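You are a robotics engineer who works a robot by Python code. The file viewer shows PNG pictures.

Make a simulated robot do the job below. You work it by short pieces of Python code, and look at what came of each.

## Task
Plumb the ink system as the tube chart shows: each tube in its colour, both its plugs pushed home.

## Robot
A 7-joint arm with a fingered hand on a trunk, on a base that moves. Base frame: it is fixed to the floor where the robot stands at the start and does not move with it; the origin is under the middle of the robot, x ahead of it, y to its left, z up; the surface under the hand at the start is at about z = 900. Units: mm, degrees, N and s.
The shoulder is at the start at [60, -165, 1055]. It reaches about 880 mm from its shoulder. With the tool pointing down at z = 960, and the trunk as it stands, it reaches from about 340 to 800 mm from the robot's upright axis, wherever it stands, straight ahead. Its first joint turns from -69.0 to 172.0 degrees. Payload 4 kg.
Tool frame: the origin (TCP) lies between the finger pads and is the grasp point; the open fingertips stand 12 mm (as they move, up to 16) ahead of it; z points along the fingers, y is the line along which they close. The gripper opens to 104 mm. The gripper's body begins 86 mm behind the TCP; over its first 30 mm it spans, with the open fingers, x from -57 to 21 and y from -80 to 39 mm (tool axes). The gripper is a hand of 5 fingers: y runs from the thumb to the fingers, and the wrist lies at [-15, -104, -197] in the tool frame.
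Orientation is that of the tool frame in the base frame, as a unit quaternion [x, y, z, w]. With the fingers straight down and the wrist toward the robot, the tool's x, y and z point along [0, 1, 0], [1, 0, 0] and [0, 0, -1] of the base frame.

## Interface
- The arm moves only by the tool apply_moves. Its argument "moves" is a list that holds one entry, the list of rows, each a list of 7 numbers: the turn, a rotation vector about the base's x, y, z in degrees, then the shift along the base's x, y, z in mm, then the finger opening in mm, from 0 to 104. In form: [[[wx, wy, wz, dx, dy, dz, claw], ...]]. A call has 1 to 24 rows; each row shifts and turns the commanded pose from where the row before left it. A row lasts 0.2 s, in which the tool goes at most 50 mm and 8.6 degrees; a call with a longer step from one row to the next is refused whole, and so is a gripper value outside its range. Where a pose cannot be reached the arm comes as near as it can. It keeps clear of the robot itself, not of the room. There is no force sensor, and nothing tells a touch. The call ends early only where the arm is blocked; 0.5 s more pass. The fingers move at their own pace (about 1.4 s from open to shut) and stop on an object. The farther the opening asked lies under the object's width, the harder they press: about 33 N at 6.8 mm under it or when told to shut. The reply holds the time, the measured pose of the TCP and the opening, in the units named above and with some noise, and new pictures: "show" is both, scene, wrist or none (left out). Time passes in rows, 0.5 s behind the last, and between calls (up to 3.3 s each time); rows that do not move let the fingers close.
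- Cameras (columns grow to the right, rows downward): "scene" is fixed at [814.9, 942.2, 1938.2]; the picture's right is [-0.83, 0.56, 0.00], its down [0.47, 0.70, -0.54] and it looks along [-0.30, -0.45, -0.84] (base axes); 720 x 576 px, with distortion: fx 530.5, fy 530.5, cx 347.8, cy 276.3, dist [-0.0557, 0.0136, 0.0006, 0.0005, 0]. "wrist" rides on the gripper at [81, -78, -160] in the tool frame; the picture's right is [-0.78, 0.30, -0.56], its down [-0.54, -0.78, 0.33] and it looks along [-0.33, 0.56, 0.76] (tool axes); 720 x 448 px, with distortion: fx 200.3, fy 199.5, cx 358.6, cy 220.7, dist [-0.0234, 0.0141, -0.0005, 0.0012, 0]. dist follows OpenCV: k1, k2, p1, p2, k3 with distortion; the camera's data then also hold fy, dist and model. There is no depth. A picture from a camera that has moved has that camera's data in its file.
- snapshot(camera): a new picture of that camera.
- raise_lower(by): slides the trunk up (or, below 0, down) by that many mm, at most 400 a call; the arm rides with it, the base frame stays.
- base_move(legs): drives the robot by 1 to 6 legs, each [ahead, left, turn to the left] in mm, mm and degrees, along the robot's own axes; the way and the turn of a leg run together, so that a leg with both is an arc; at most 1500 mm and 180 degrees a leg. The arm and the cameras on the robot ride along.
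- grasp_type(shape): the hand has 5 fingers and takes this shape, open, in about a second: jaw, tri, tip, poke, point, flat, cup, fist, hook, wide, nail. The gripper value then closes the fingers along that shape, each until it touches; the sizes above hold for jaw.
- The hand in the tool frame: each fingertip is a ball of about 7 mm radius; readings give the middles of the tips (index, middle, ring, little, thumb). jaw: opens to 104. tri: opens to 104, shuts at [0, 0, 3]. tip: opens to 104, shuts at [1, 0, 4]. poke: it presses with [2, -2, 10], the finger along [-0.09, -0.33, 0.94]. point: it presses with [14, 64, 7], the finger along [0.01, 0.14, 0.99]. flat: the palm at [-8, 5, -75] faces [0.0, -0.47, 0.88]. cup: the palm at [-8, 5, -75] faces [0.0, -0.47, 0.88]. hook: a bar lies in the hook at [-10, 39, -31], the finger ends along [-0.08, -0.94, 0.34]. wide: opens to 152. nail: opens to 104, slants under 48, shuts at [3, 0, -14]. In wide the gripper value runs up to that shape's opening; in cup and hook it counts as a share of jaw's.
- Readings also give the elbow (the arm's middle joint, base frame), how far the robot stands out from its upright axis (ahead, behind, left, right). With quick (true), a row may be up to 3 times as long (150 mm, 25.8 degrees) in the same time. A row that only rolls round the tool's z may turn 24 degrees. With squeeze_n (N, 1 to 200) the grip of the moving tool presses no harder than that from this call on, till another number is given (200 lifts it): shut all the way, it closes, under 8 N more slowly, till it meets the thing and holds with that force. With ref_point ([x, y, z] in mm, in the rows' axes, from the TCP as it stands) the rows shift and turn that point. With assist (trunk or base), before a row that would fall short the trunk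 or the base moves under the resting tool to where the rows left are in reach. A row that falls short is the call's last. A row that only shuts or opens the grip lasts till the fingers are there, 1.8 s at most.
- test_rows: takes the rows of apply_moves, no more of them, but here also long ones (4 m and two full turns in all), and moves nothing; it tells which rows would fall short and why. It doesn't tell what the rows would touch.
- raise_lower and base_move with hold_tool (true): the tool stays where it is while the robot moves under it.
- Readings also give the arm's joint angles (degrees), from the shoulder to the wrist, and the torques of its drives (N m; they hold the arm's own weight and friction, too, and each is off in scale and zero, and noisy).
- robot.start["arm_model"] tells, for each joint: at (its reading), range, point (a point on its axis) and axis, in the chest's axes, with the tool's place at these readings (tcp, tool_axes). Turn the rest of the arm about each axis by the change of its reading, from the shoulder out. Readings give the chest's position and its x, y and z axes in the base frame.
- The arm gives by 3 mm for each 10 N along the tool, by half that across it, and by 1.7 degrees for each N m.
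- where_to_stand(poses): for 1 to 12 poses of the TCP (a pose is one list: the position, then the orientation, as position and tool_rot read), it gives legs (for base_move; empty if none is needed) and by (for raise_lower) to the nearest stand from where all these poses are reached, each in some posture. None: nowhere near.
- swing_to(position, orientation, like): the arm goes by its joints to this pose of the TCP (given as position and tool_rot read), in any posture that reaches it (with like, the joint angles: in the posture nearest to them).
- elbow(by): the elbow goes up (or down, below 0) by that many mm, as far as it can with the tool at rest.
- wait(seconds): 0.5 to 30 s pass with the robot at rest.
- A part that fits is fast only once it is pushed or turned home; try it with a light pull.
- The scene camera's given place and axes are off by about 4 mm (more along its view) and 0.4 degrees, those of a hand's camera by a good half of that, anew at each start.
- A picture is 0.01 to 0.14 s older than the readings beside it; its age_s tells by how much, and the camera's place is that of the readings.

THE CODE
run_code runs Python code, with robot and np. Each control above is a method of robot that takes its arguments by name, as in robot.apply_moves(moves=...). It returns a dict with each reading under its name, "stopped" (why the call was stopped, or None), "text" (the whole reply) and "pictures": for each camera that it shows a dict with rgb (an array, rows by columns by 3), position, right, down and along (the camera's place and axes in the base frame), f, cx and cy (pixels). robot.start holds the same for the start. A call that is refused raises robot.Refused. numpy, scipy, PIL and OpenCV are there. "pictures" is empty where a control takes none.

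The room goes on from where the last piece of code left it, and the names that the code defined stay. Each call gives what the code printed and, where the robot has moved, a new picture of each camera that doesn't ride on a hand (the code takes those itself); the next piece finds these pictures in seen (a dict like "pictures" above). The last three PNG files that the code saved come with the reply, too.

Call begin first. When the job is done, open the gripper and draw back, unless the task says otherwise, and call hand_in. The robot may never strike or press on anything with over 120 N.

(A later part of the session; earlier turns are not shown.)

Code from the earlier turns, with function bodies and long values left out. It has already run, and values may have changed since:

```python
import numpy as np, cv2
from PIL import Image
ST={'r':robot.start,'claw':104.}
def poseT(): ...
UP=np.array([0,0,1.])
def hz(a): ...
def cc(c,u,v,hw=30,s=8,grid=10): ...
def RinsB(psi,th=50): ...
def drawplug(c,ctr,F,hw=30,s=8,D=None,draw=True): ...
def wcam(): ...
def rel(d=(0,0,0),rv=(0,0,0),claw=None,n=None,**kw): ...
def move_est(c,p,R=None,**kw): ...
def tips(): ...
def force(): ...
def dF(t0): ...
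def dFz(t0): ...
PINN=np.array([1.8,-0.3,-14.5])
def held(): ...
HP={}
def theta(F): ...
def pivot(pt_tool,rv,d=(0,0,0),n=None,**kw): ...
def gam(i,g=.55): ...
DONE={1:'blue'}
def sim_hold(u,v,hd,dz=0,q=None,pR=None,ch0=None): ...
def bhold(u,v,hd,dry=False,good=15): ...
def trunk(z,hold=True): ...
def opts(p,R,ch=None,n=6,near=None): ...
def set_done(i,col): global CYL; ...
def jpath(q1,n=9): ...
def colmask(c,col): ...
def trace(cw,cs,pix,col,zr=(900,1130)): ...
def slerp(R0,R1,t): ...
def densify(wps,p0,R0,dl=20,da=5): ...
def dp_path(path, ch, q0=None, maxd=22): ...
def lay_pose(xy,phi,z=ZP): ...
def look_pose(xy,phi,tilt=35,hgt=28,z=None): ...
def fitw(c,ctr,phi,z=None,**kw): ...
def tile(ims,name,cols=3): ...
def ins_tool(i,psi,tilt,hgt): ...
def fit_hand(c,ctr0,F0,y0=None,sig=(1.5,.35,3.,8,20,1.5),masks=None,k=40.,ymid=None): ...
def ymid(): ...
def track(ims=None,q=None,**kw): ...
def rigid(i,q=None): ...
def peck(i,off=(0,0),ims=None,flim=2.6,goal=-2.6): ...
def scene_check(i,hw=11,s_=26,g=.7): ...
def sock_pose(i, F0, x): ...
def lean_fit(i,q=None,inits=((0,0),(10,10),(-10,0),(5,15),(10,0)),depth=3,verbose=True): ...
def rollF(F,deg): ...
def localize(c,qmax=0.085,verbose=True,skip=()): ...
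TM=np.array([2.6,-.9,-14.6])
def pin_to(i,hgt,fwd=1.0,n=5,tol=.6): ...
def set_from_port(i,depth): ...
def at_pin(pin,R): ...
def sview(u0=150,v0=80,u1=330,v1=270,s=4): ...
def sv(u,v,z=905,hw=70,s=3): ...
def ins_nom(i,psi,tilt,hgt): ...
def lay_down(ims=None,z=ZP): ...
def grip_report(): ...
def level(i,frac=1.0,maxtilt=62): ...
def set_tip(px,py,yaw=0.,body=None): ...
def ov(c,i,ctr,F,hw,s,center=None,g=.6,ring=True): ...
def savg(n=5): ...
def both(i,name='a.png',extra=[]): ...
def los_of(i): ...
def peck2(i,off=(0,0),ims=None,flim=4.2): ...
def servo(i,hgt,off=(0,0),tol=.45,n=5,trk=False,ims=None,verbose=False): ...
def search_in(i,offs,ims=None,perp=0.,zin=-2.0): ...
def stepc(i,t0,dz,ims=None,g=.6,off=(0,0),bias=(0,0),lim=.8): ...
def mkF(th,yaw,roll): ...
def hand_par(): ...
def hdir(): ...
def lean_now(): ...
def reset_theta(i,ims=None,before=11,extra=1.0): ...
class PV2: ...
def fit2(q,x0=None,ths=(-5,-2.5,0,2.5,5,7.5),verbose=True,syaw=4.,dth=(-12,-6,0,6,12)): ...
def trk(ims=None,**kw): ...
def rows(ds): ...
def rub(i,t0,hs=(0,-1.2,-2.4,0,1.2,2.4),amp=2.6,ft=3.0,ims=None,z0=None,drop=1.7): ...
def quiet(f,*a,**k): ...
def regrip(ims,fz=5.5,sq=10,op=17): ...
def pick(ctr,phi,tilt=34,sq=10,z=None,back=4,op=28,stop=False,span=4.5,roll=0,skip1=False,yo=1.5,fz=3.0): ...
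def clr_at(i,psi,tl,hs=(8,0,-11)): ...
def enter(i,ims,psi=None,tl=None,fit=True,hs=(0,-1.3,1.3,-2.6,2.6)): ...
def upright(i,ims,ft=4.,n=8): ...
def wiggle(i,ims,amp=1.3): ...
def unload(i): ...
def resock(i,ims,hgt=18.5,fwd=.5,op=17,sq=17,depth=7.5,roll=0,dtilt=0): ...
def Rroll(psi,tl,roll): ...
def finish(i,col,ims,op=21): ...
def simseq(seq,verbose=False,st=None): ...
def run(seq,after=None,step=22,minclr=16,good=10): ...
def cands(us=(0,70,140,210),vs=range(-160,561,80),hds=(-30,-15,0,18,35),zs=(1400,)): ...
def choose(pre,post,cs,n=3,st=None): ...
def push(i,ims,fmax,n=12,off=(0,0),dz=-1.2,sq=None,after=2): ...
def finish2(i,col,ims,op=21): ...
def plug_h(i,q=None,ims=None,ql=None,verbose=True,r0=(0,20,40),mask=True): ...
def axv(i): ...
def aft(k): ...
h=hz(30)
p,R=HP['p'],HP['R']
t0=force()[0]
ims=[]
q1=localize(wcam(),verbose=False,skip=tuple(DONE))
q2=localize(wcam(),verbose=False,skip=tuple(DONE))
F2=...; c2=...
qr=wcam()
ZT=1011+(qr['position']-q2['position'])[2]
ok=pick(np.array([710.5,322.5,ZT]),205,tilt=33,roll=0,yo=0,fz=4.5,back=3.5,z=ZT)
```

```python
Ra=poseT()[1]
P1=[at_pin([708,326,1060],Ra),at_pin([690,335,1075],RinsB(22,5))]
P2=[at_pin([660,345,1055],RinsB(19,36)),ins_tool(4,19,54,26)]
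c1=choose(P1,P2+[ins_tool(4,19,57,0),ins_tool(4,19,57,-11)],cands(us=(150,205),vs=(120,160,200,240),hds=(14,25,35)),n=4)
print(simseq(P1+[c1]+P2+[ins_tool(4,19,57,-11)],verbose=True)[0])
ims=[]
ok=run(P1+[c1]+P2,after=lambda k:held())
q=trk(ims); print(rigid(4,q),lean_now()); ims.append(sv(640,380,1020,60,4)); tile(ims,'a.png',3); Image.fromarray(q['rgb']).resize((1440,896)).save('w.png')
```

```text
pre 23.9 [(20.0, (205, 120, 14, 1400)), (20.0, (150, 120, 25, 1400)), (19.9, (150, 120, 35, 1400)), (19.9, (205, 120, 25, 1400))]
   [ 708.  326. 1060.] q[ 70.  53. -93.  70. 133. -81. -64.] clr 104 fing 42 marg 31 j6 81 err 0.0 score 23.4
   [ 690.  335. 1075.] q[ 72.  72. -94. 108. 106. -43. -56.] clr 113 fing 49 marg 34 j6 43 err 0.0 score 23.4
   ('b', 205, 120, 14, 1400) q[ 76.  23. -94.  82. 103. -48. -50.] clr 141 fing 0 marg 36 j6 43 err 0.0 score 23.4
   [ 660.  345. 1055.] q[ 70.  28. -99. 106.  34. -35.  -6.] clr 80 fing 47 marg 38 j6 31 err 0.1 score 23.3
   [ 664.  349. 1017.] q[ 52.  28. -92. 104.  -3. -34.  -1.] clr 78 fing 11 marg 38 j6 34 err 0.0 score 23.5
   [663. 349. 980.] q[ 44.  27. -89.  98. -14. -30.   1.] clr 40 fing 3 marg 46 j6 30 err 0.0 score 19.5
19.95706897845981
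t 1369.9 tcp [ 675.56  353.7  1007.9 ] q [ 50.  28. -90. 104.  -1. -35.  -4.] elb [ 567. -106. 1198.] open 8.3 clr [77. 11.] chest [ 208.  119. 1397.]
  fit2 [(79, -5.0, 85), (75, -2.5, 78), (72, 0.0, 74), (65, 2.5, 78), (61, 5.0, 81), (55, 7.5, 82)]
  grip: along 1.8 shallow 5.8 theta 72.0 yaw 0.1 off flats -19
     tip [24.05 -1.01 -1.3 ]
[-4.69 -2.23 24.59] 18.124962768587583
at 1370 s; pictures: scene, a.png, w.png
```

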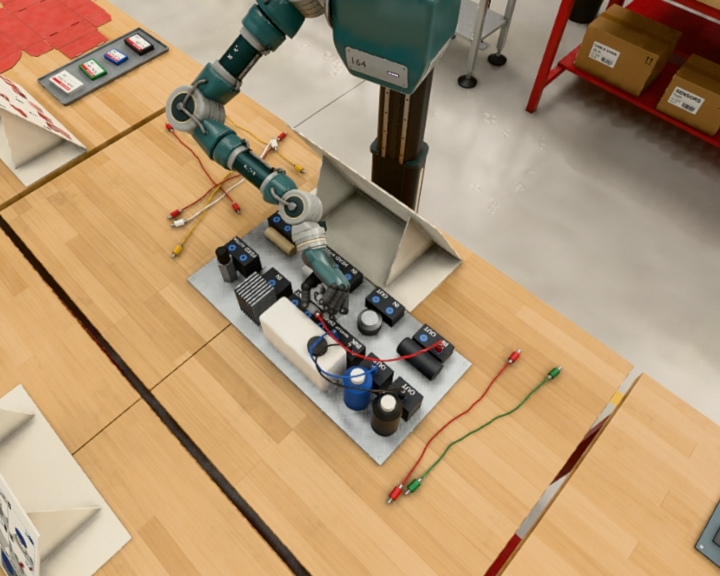

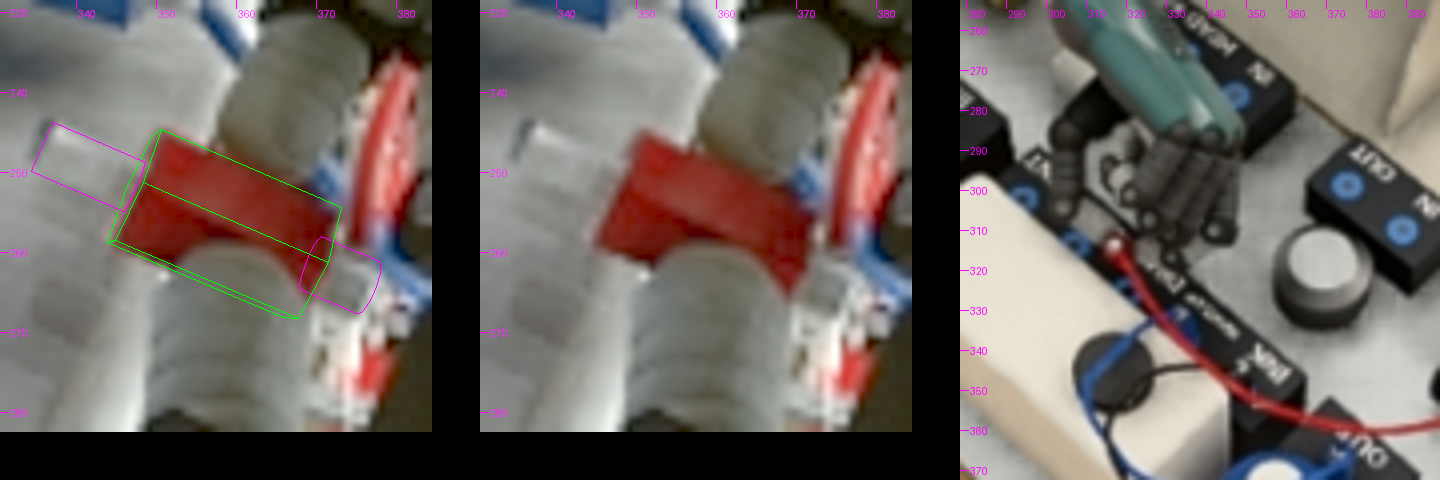

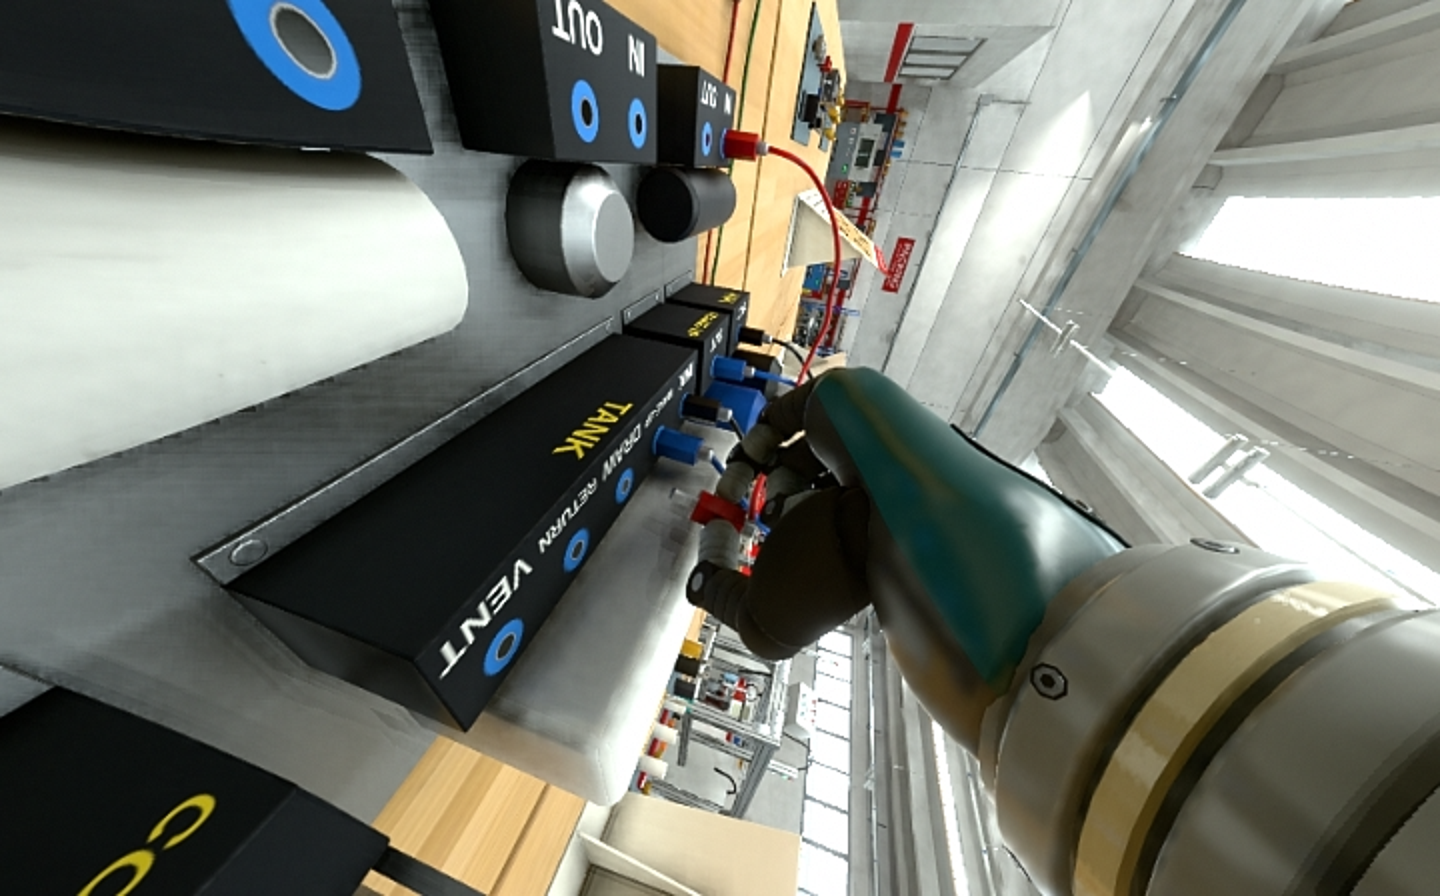

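```python
clr_at(4,19,59,hs=(8,0,-11))
ims=[]
ok=enter(4,ims,19,59,fit=False,hs=(0,-1.3,-2.6,-3.9)); print(ok); tile(ims,'a.png',4)
```

```text
19 59 8 fing [12, 4, 9, 28, 45, 27, 23, 39, 52, 49, 69, 57, 1, 23, 30, 47, 54] rest 45.0 chart 80.0 20
   19 59 0 fing [12, 4, 4, 24, 38, 20, 20, 33, 45, 41, 63, 51, 1, 20, 27, 43, 49] rest 37.0 chart 84.0 20
   19 59 -11 fing [4, 4, 3, 17, 29, 12, 19, 25, 37, 32, 55, 43, 1, 20, 22, 34, 40] rest 26.0 chart 90.0 20
   [-0.82  0.26  6.91] lean 12.9
  peck: contact los -0.3 perp 0.3 z 0.5 | end z 0.5 F 3.0
  rub h 0.0 (at -0.1, y 0.5) z 0.2 F 3.4
  rub h -1.3 (at -0.3, y -0.1) z -0.1 F 3.6
  rub h -2.6 (at -0.5, y 0.1) z -0.5 F 4.3
  rub h -3.9 (at -1.4, y -1.1) z -0.2 F 4.0
False
at 1385 s; pictures: scene, a.png
```

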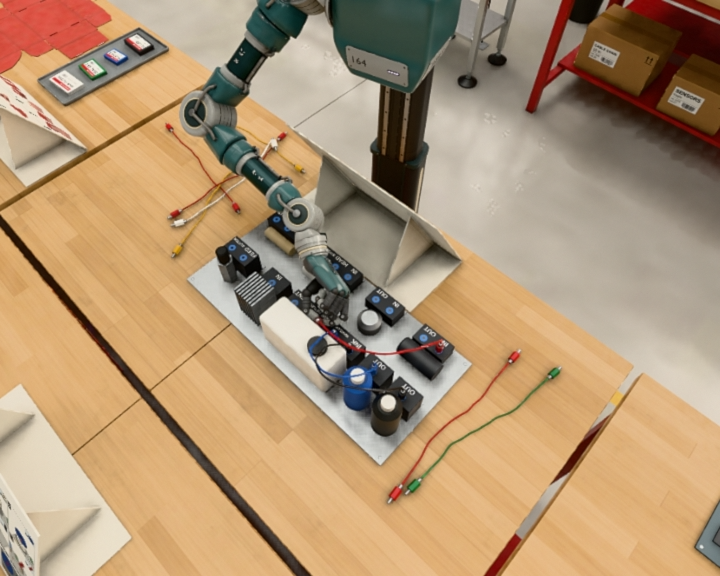

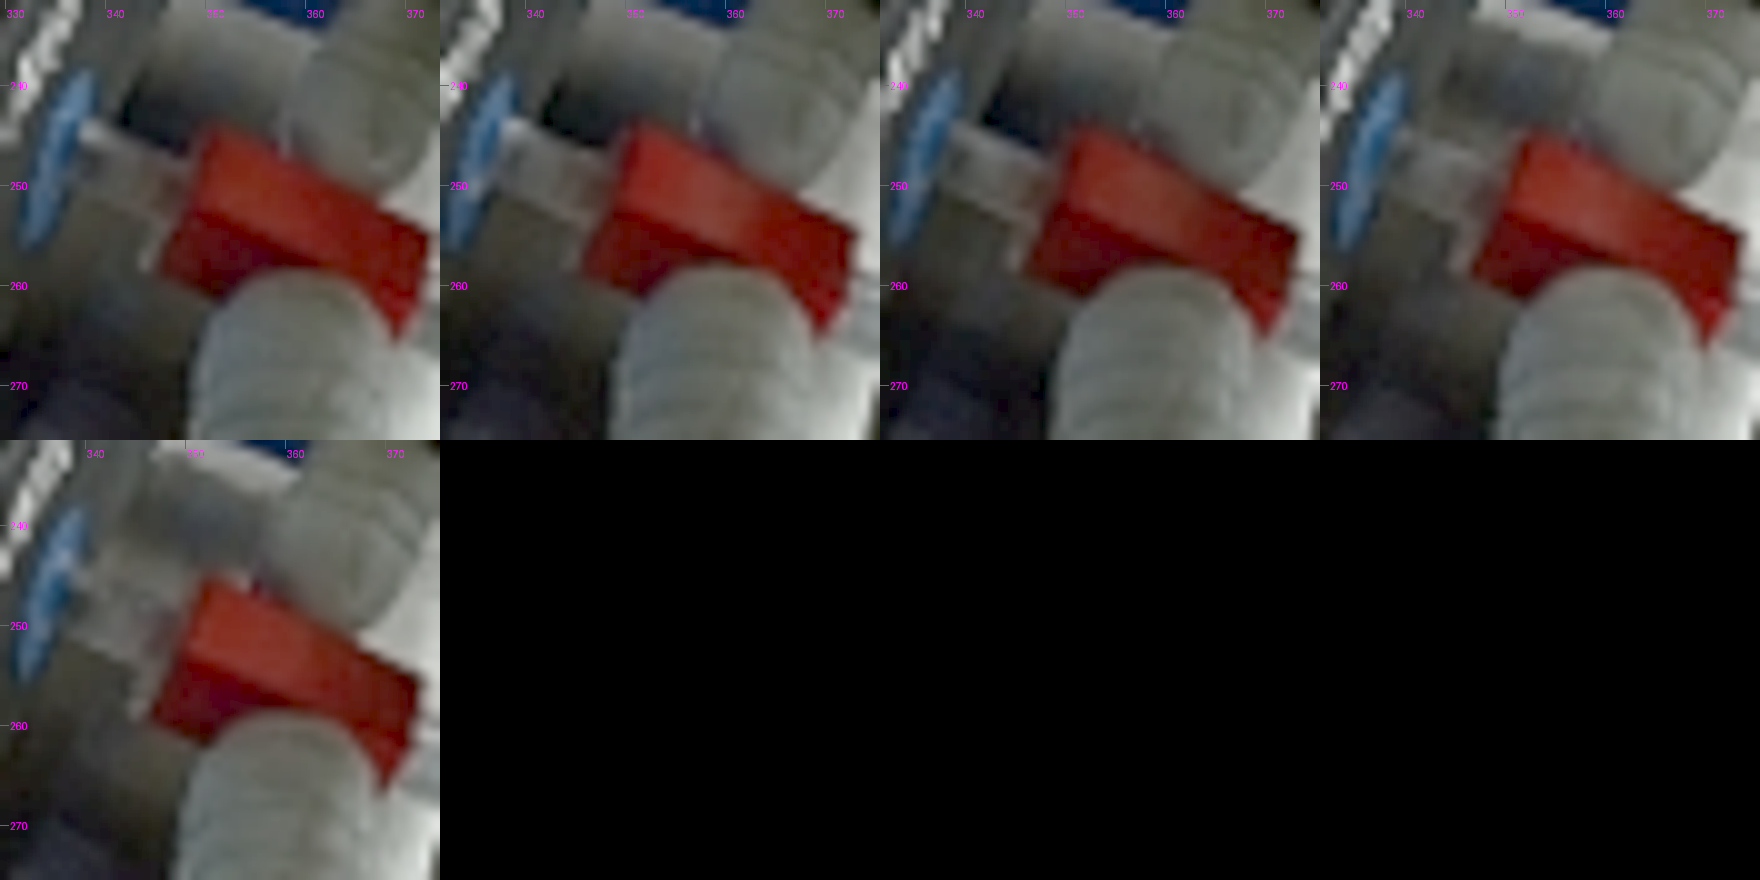

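```python
print(dF(HP['t0']).round(1))
rel(-hdir()*5); print(dF(HP['t0']).round(1)); rel([0,0,8]); print(dF(HP['t0']).round(1),rigid(4))
ims=[]; reset_theta(4,ims,before=10,extra=1.5); rel([0,0,10]); rel([0,0,10]); trk(ims); print(rigid(4),lean_now(),tips()); tile(ims,'a.png',4)
```

```text
[ 2.9 -0.9  3.9]
[7.9 1.3 2.2]
[ 5.8 -1.1  0.2] [-5.4  -3.4   6.64]
  touch [-9.25 -2.86  0.09] 3.0
   F 4.1   F 4.0   F 3.6   F 2.6   F 4.2
  fit2 [(88, -5.0, 69), (83, -2.5, 60), (78, 0.0, 54), (73, 2.5, 55), (68, 5.0, 61), (63, 7.5, 72)]
  grip: along -0.6 shallow 7.4 theta 76.5 yaw 1.0 off flats -19
     tip [22.33 -0.68 -2.02]
[-15.45  -5.59  21.65] 17.560763189636695 (8.2, [4.4, 10.8, -12.6], [3.0, -13.1, -14.6])
at 1394 s; pictures: scene, a.png
```

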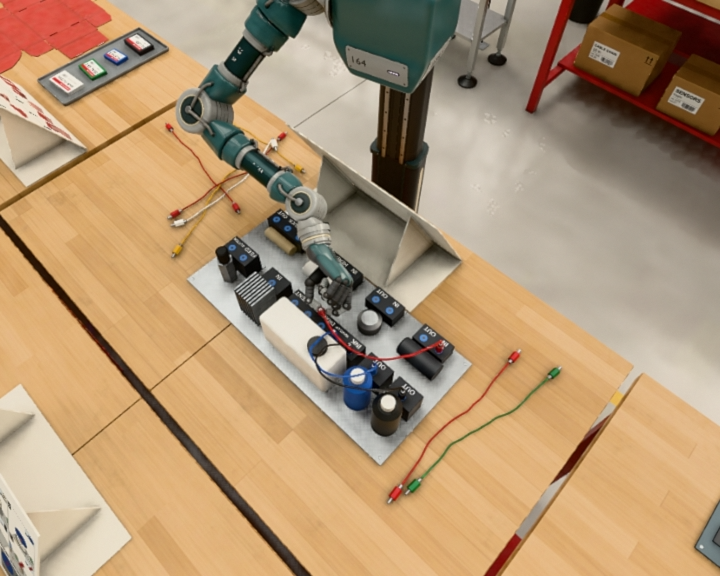

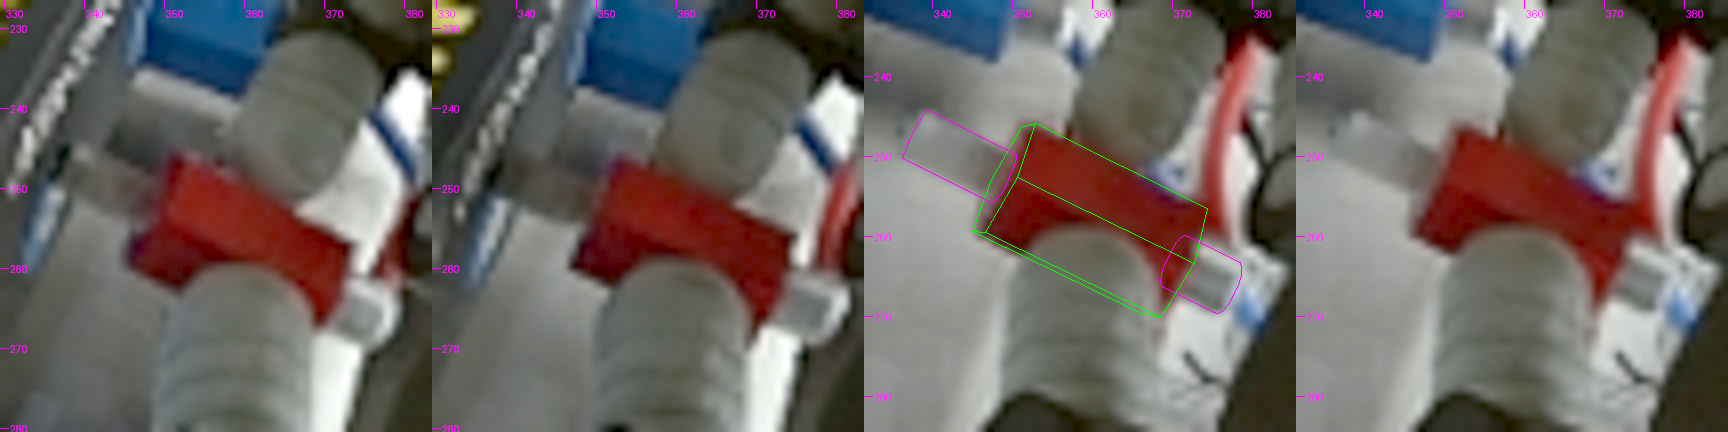

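```python
rigid(4); p,R=HP['p'],HP['R']; c_=p+R@HP['c']; F_=R@HP['F']; s=savg(); print(c_, p+R@PINN, p+R@TM)
tile([ov(s,4,c_,F_,20,16,c_,.8),ov(s,4,c_,None,20,16,c_,.8,ring=False),gam(cc(HP['ql'],357,254,40,8),.6)],'a.png',3)
```

```text
[ 656.    346.02 1007.25] [ 649.37  344.53 1010.31] [ 649.09  343.8  1009.67]
at 1394 s; pictures: a.png
```

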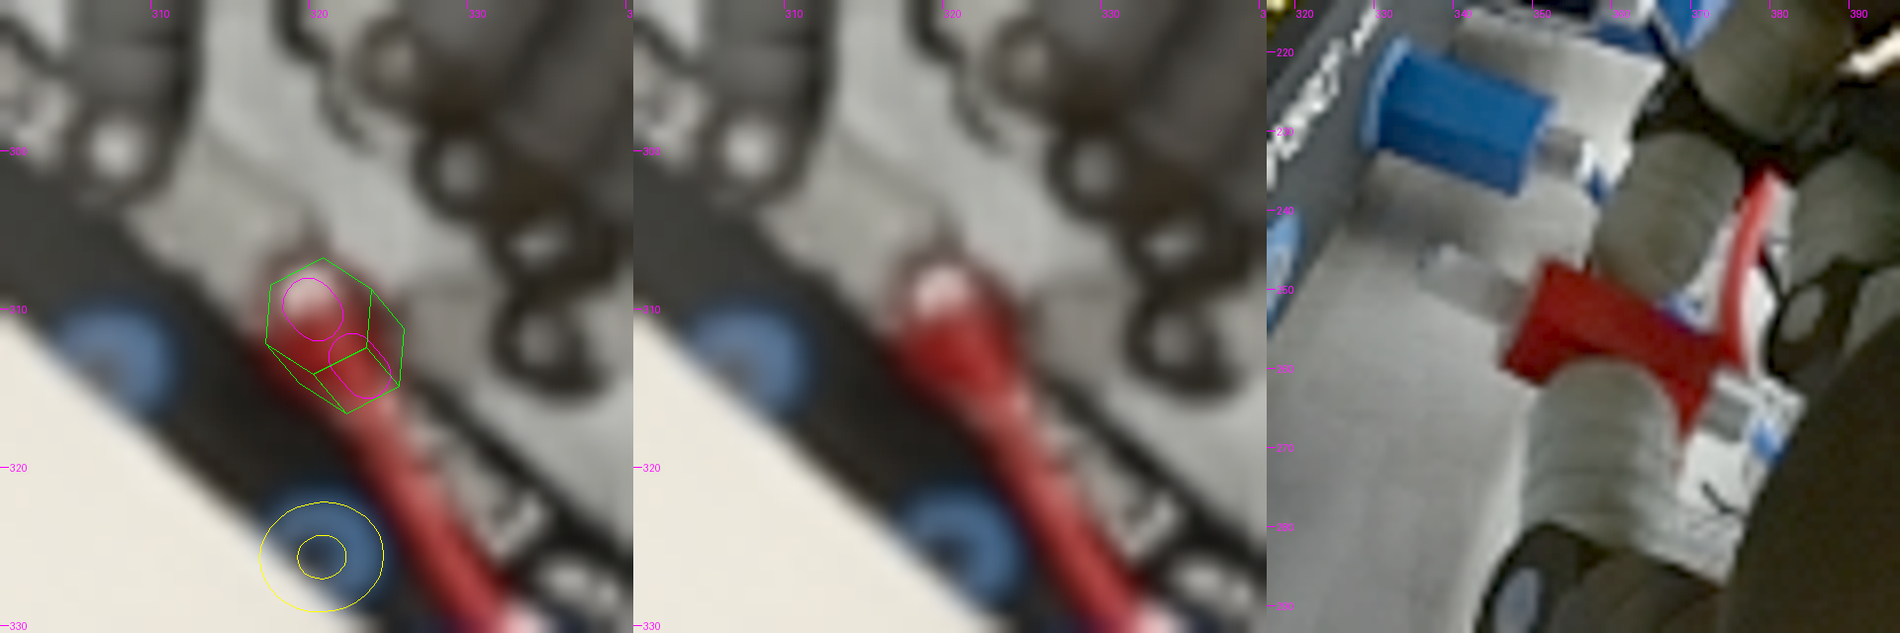

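```python
ims=[]
servo(4,6,(-4,-1.5),tol=1,n=4); t0=force()[0]
for k in range(9):
    rigid(4); p,R=HP['p'],HP['R']; c_=p+R@HP['c']; print(c_.round(1),(p+R@TM).round(1),dF(t0).round(1),ST['r']['opening']); ims.append(gam(cc(HP['ql'],357,254,26,7),.55))
    if c_[0]>672.3: break
    rel([min(1.6,673.2-c_[0]),0,0])
tile(ims,'a.png',5)
```

```text
[668.1 350.4 991.2] [661.2 348.1 993.6] [-0. -0. -0.] 8.2
[669.3 349.9 990.9] [662.4 347.7 993.3] [ 1.1  2.2 -1.2] 8.2
[670.4 350.4 990.5] [663.4 348.2 992.9] [-1.5 -0.6  0.4] 8.2
[670.6 350.3 990.6] [663.7 348.1 993. ] [-3.6 -1.   0.3] 8.2
[670.8 350.3 990.5] [663.9 348.1 992.9] [-5.8 -2.6  1.6] 7.7
[670.9 350.2 990.5] [664. 348. 993.] [-7.2 -2.1  1.9] 7.7
[671.1 350.2 990.6] [664.2 348.  993. ] [-9.6 -3.   1.9] 7.6
[671.3 350.2 990.7] [664.4 348.  993.1] [-11.2  -2.9   2. ] 7.6
[671.5 350.1 990.9] [664.6 348.  993.3] [-13.2  -2.8   2.3] 7.3
at 1399 s; pictures: scene, a.png
```

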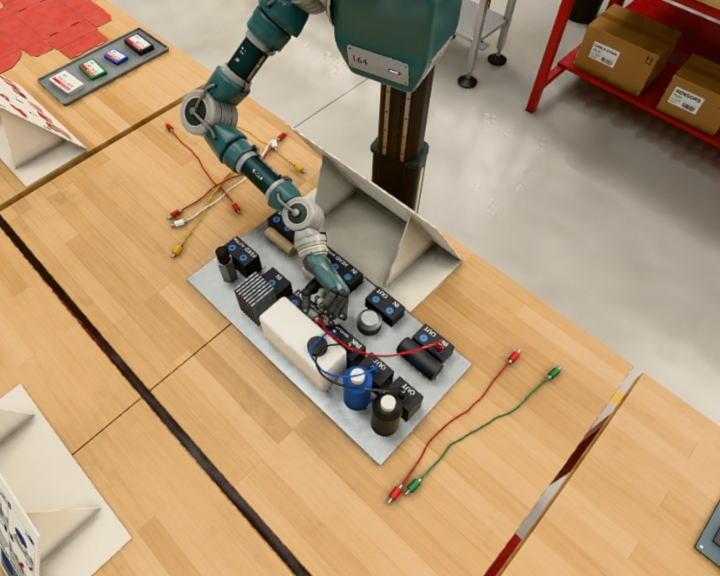

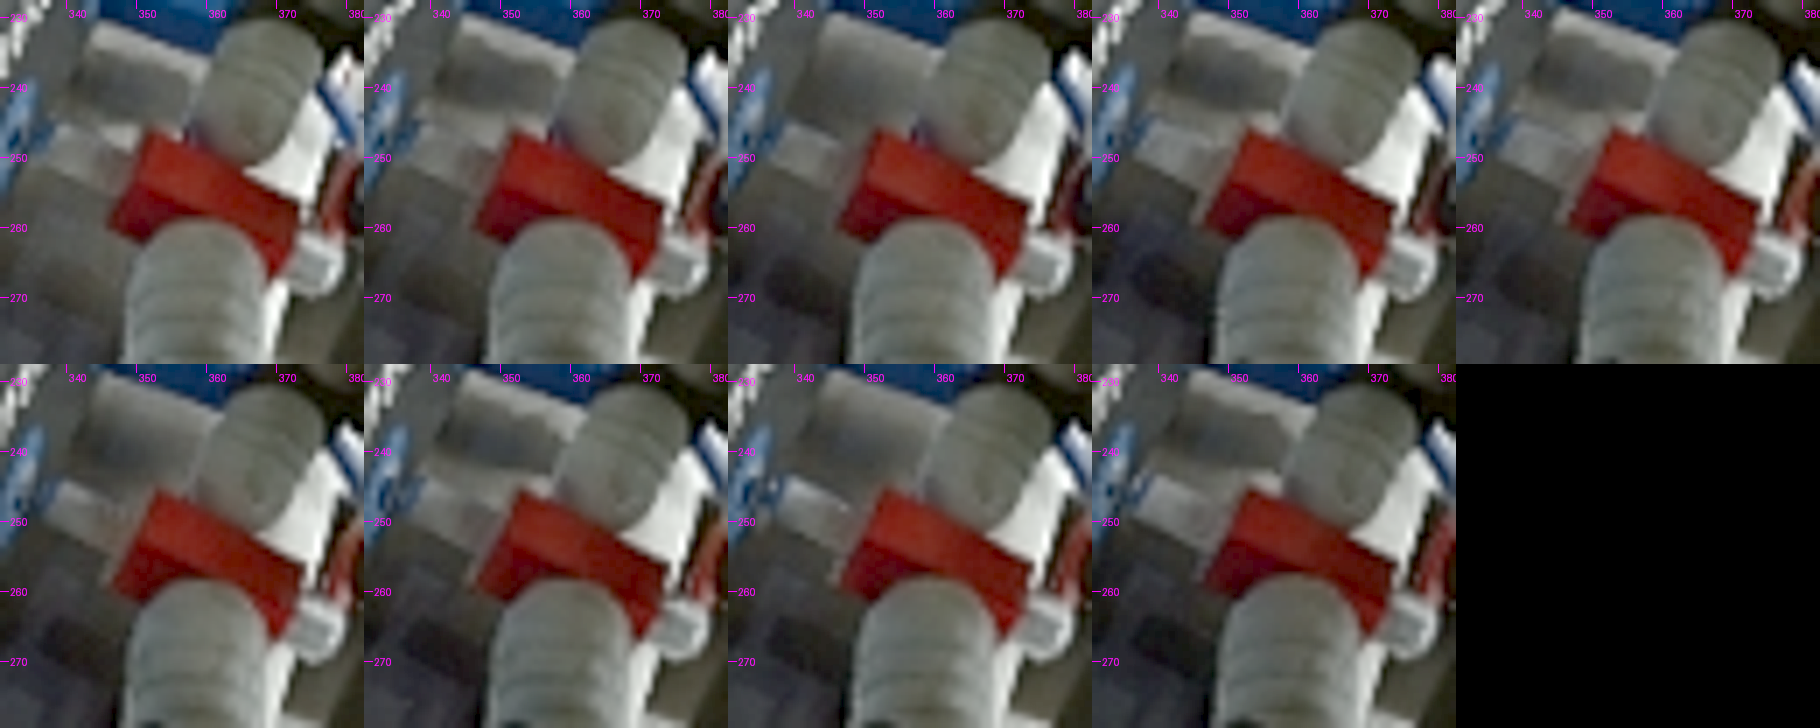

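```python
rel([-12,0,0],n=3); rel([0,0,6]); print(dF(t0).round(1),tips())
for ps in (8,11,14): clr_at(4,ps,61,hs=(0,-6))
ims=[]
move_est(wcam(),*[a+b for a,b in zip(ins_tool(4,11,61,16),(np.array([-3,0,0]),0))]); rel(); trk(ims); print(rigid(4),lean_now()); tile(ims,'a.png',4)
```

```text
[-0.1  1.8 -0.7] (7.1, [4.8, 10.1, -12.5], [1.6, -12.8, -15.3])
   8 61 0 fing [10, 8, -2, 17, 34, 16, 19, 30, 43, 41, 61, 46, 9, 29, 31, 45, 49] rest 29.0 chart 61.0 20
   8 61 -6 fing [8, 8, -2, 15, 29, 11, 19, 26, 38, 36, 56, 42, 9, 23, 25, 39, 43] rest 23.0 chart 64.0 20
   11 61 0 fing [11, 7, 0, 19, 35, 17, 20, 31, 44, 41, 61, 47, 7, 27, 31, 44, 49] rest 29.0 chart 67.0 20
   11 61 -6 fing [8, 7, -1, 17, 29, 12, 19, 27, 39, 36, 57, 43, 7, 23, 25, 38, 43] rest 23.0 chart 70.0 20
   14 61 0 fing [12, 6, 1, 21, 35, 18, 20, 32, 44, 41, 62, 49, 5, 25, 30, 43, 49] rest 29.0 chart 73.0 20
   14 61 -6 fing [8, 6, 1, 19, 30, 13, 20, 28, 39, 36, 58, 44, 5, 23, 24, 37, 43] rest 23.0 chart 76.0 20
  fit2 [(84, -5.0, 64), (79, -2.5, 58), (74, 0.0, 54), (69, 2.5, 57), (64, 5.0, 62), (58, 7.5, 70)]
  grip: along -0.7 shallow 7.4 theta 74.2 yaw 0.3 off flats -19
     tip [21.68 -1.17 -1.29]
[-1.89 -1.06 15.99] 12.965613066238156
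at 1402 s; pictures: scene, a.png
```

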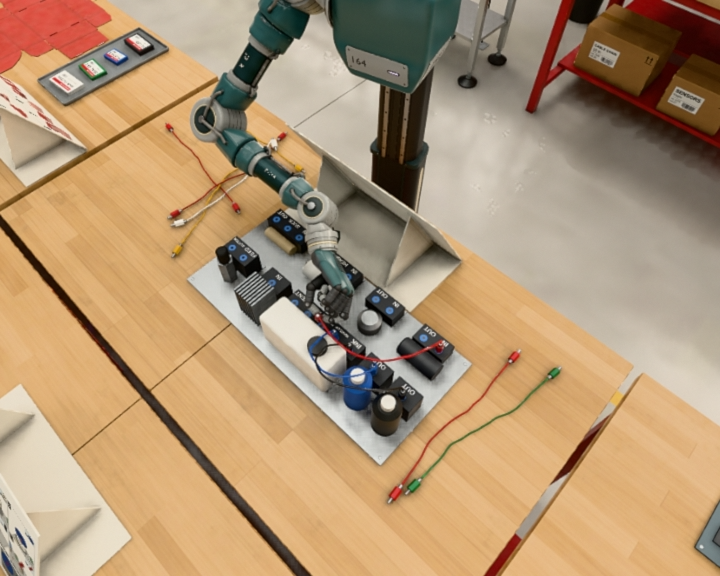

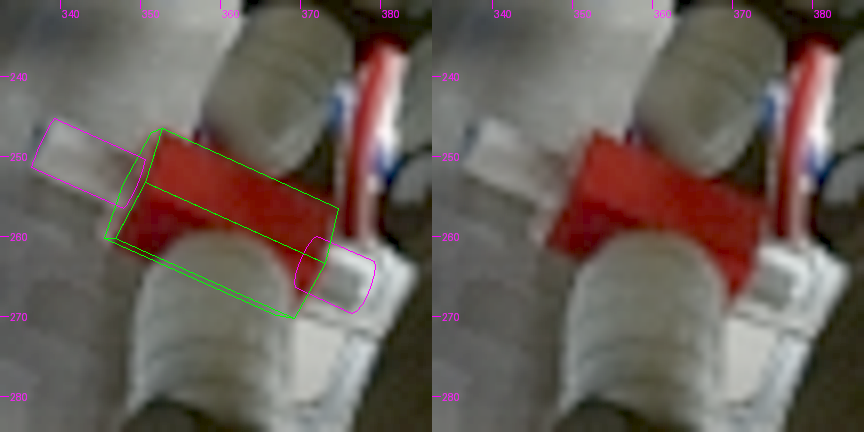

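```python
ims=[]
ok=enter(4,ims,15,61,fit=False,hs=(-1,-2.3,-3.6,0.3)); print(ok,dF(HP['t0']).round(1),tips()); tile(ims,'a.png',4)
```

```text
[ 0.57 -0.11  6.45] lean 13.3
  peck: contact los 0.6 perp -0.3 z 0.3 | end z -1.2 F 3.8
  rub h -1.0 (at -1.0, y 0.0) z -1.4 F 2.5
  rub h -2.3 (at -2.3, y 0.5) z -2.1 F 2.4
  rub h -3.6 (at -4.0, y 0.1) z -3.2 F 3.1
True [3.7 4.1 0.9] (7.3, [3.0, 9.8, -13.2], [1.6, -12.8, -15.3])
at 1415 s; pictures: scene, a.png
```

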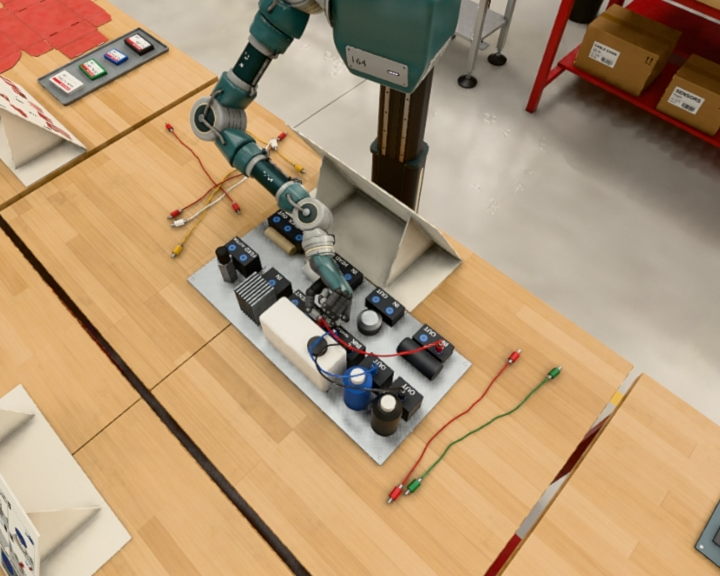

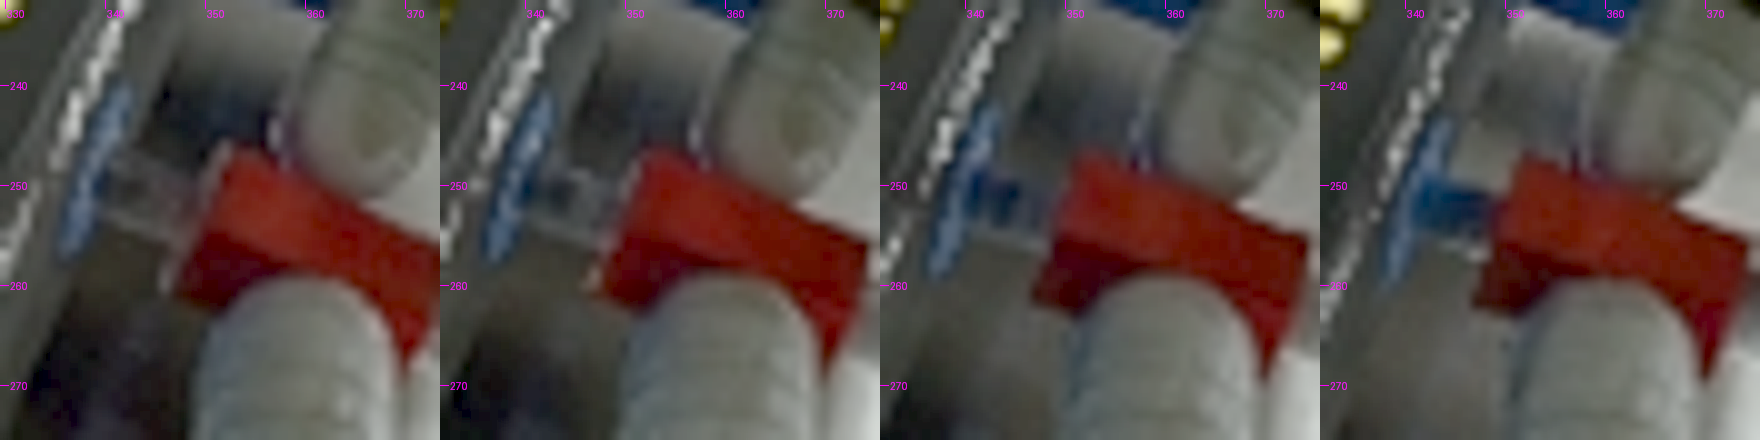

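```python
ims=[]
push(4,ims,7,n=4); wiggle(4,ims,amp=1.0); push(4,ims,9,n=5)
tile(ims,'a.png',4)
```

```text
dz -1.2 F 5.0 z -3.1 off [1.1 0.3] op 7.4 ix 3.6
  dz -1.2 F 5.3 z -4.4 off [0.5 0. ] op 7.4 ix 3.6
  dz -1.2 F 6.1 z -4.4 off [ 0.5 -0. ] op 7.4 ix 3.6
  dz -1.2 F 7.7 z -5.3 off [-0.5 -0.1] op 7.4 ix 3.6
  wiggle F 7.3 z -5.5 op 7.4 ix 3.6
  wiggle F 6.6 z -5.6 op 7.4 ix 3.6
  dz -1.2 F 8.2 z -5.6 off [-0.4  0.2] op 7.4 ix 3.6
  dz -1.2 F 7.4 z -6.9 off [-0.4  0.3] op 7.4 ix 3.6
  dz -1.2 F 7.7 z -8.9 off [0.1 0.9] op 7.6 ix 3.6
  dz -1.2 F 8.3 z -9.8 off [0.1 0.1] op 7.6 ix 3.6
  dz -1.2 F 10.0 z -9.7 off [ 0.1 -0.1] op 7.7 ix 3.6
at 1421 s; pictures: scene, a.png
```

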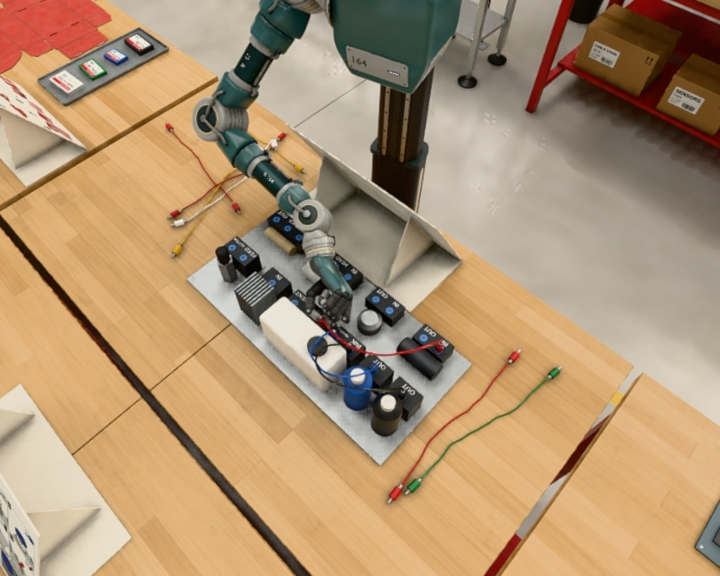

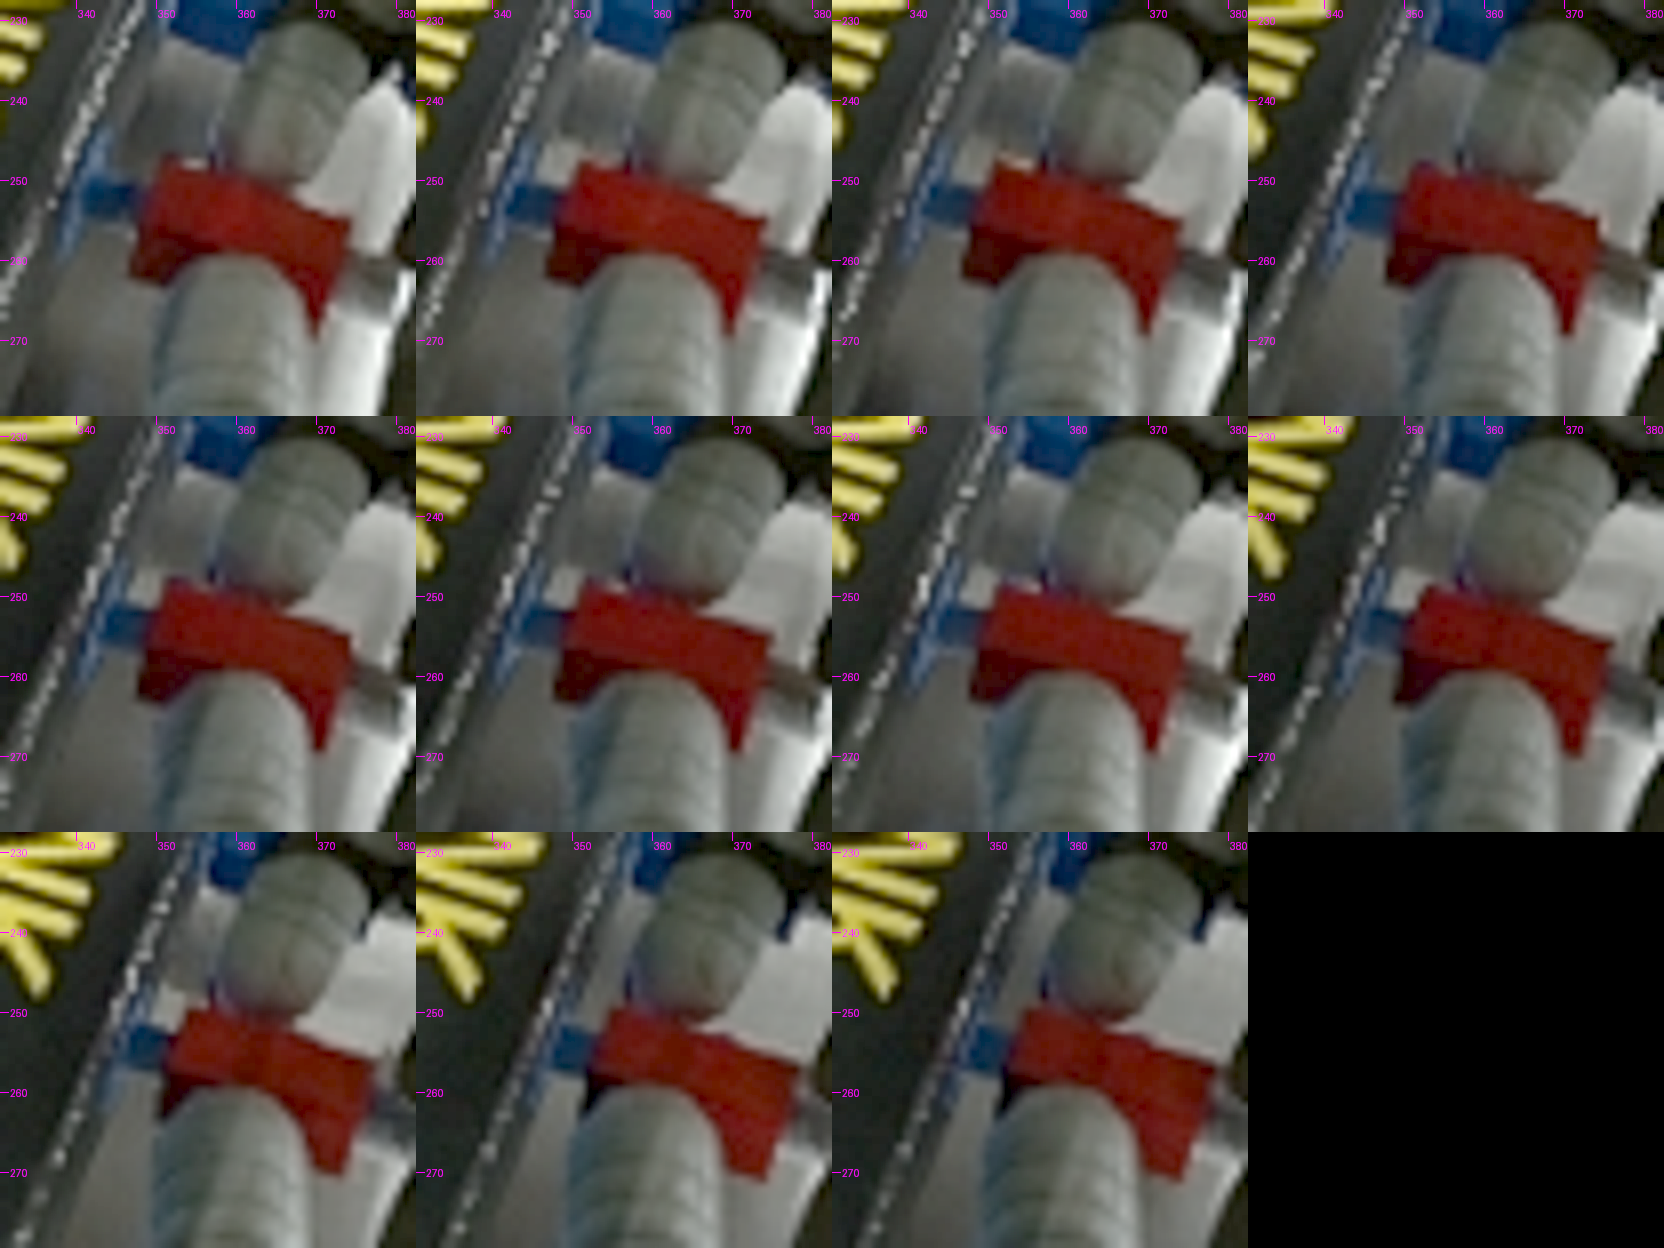

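```python
ims=[]
resock(4,ims,hgt=19.5,fwd=-.8,roll=4,dtilt=-3,depth=6.5,sq=16)
push(4,ims,18,n=14)
tile(ims,'a.png',5)
```

```text
pin at [-0.95  0.12 19.17] y axis [-0.26  0.96  0.07]
(9.2, [2.3, 11.9, -14.7], [3.0, -13.7, -15.2]) [ 0.   1.2 -1.7]
  dz -1.2 F -1.4 z -6.5 off [ 0. -0.] op 9.2 ix 2.3
  dz -1.2 F 2.8 z -6.7 off [-0.3 -0.3] op 9.2 ix 2.3
  dz -1.2 F 5.0 z -7.4 off [-0.4 -0.4] op 9.2 ix 2.3
  dz -1.2 F 5.5 z -7.5 off [-0.4 -0.3] op 9.2 ix 2.3
  dz -1.2 F 7.1 z -7.8 off [-0.3 -0.1] op 9.0 ix 2.3
  dz -1.2 F 8.4 z -8.4 off [-0.3 -0. ] op 9.1 ix 2.3
  dz -1.2 F 10.7 z -9.0 off [-0.4  0. ] op 9.6 ix 2.3
  dz -1.2 F 12.8 z -9.1 off [-0.1  0.1] op 9.5 ix 2.3
  dz -1.2 F 14.9 z -9.7 off [-0.1 -0.2] op 9.6 ix 2.3
  dz -1.2 F 14.2 z -9.6 off [-0.  -0.1] op 9.6 ix 2.3
  dz -1.2 F 15.0 z -10.6 off [-0.2 -0.4] op 9.6 ix 2.3
  dz -1.2 F 13.2 z -12.6 off [-0.7 -0.6] op 9.9 ix 2.3
  CLICK
  dz -1.2 F 13.6 z -12.9 off [-0.8 -0.7] op 9.9 ix 2.3
  dz -1.2 F 14.5 z -13.6 off [-0.9 -0.5] op 10.0 ix 2.3
at 1435 s; pictures: scene, a.png
```

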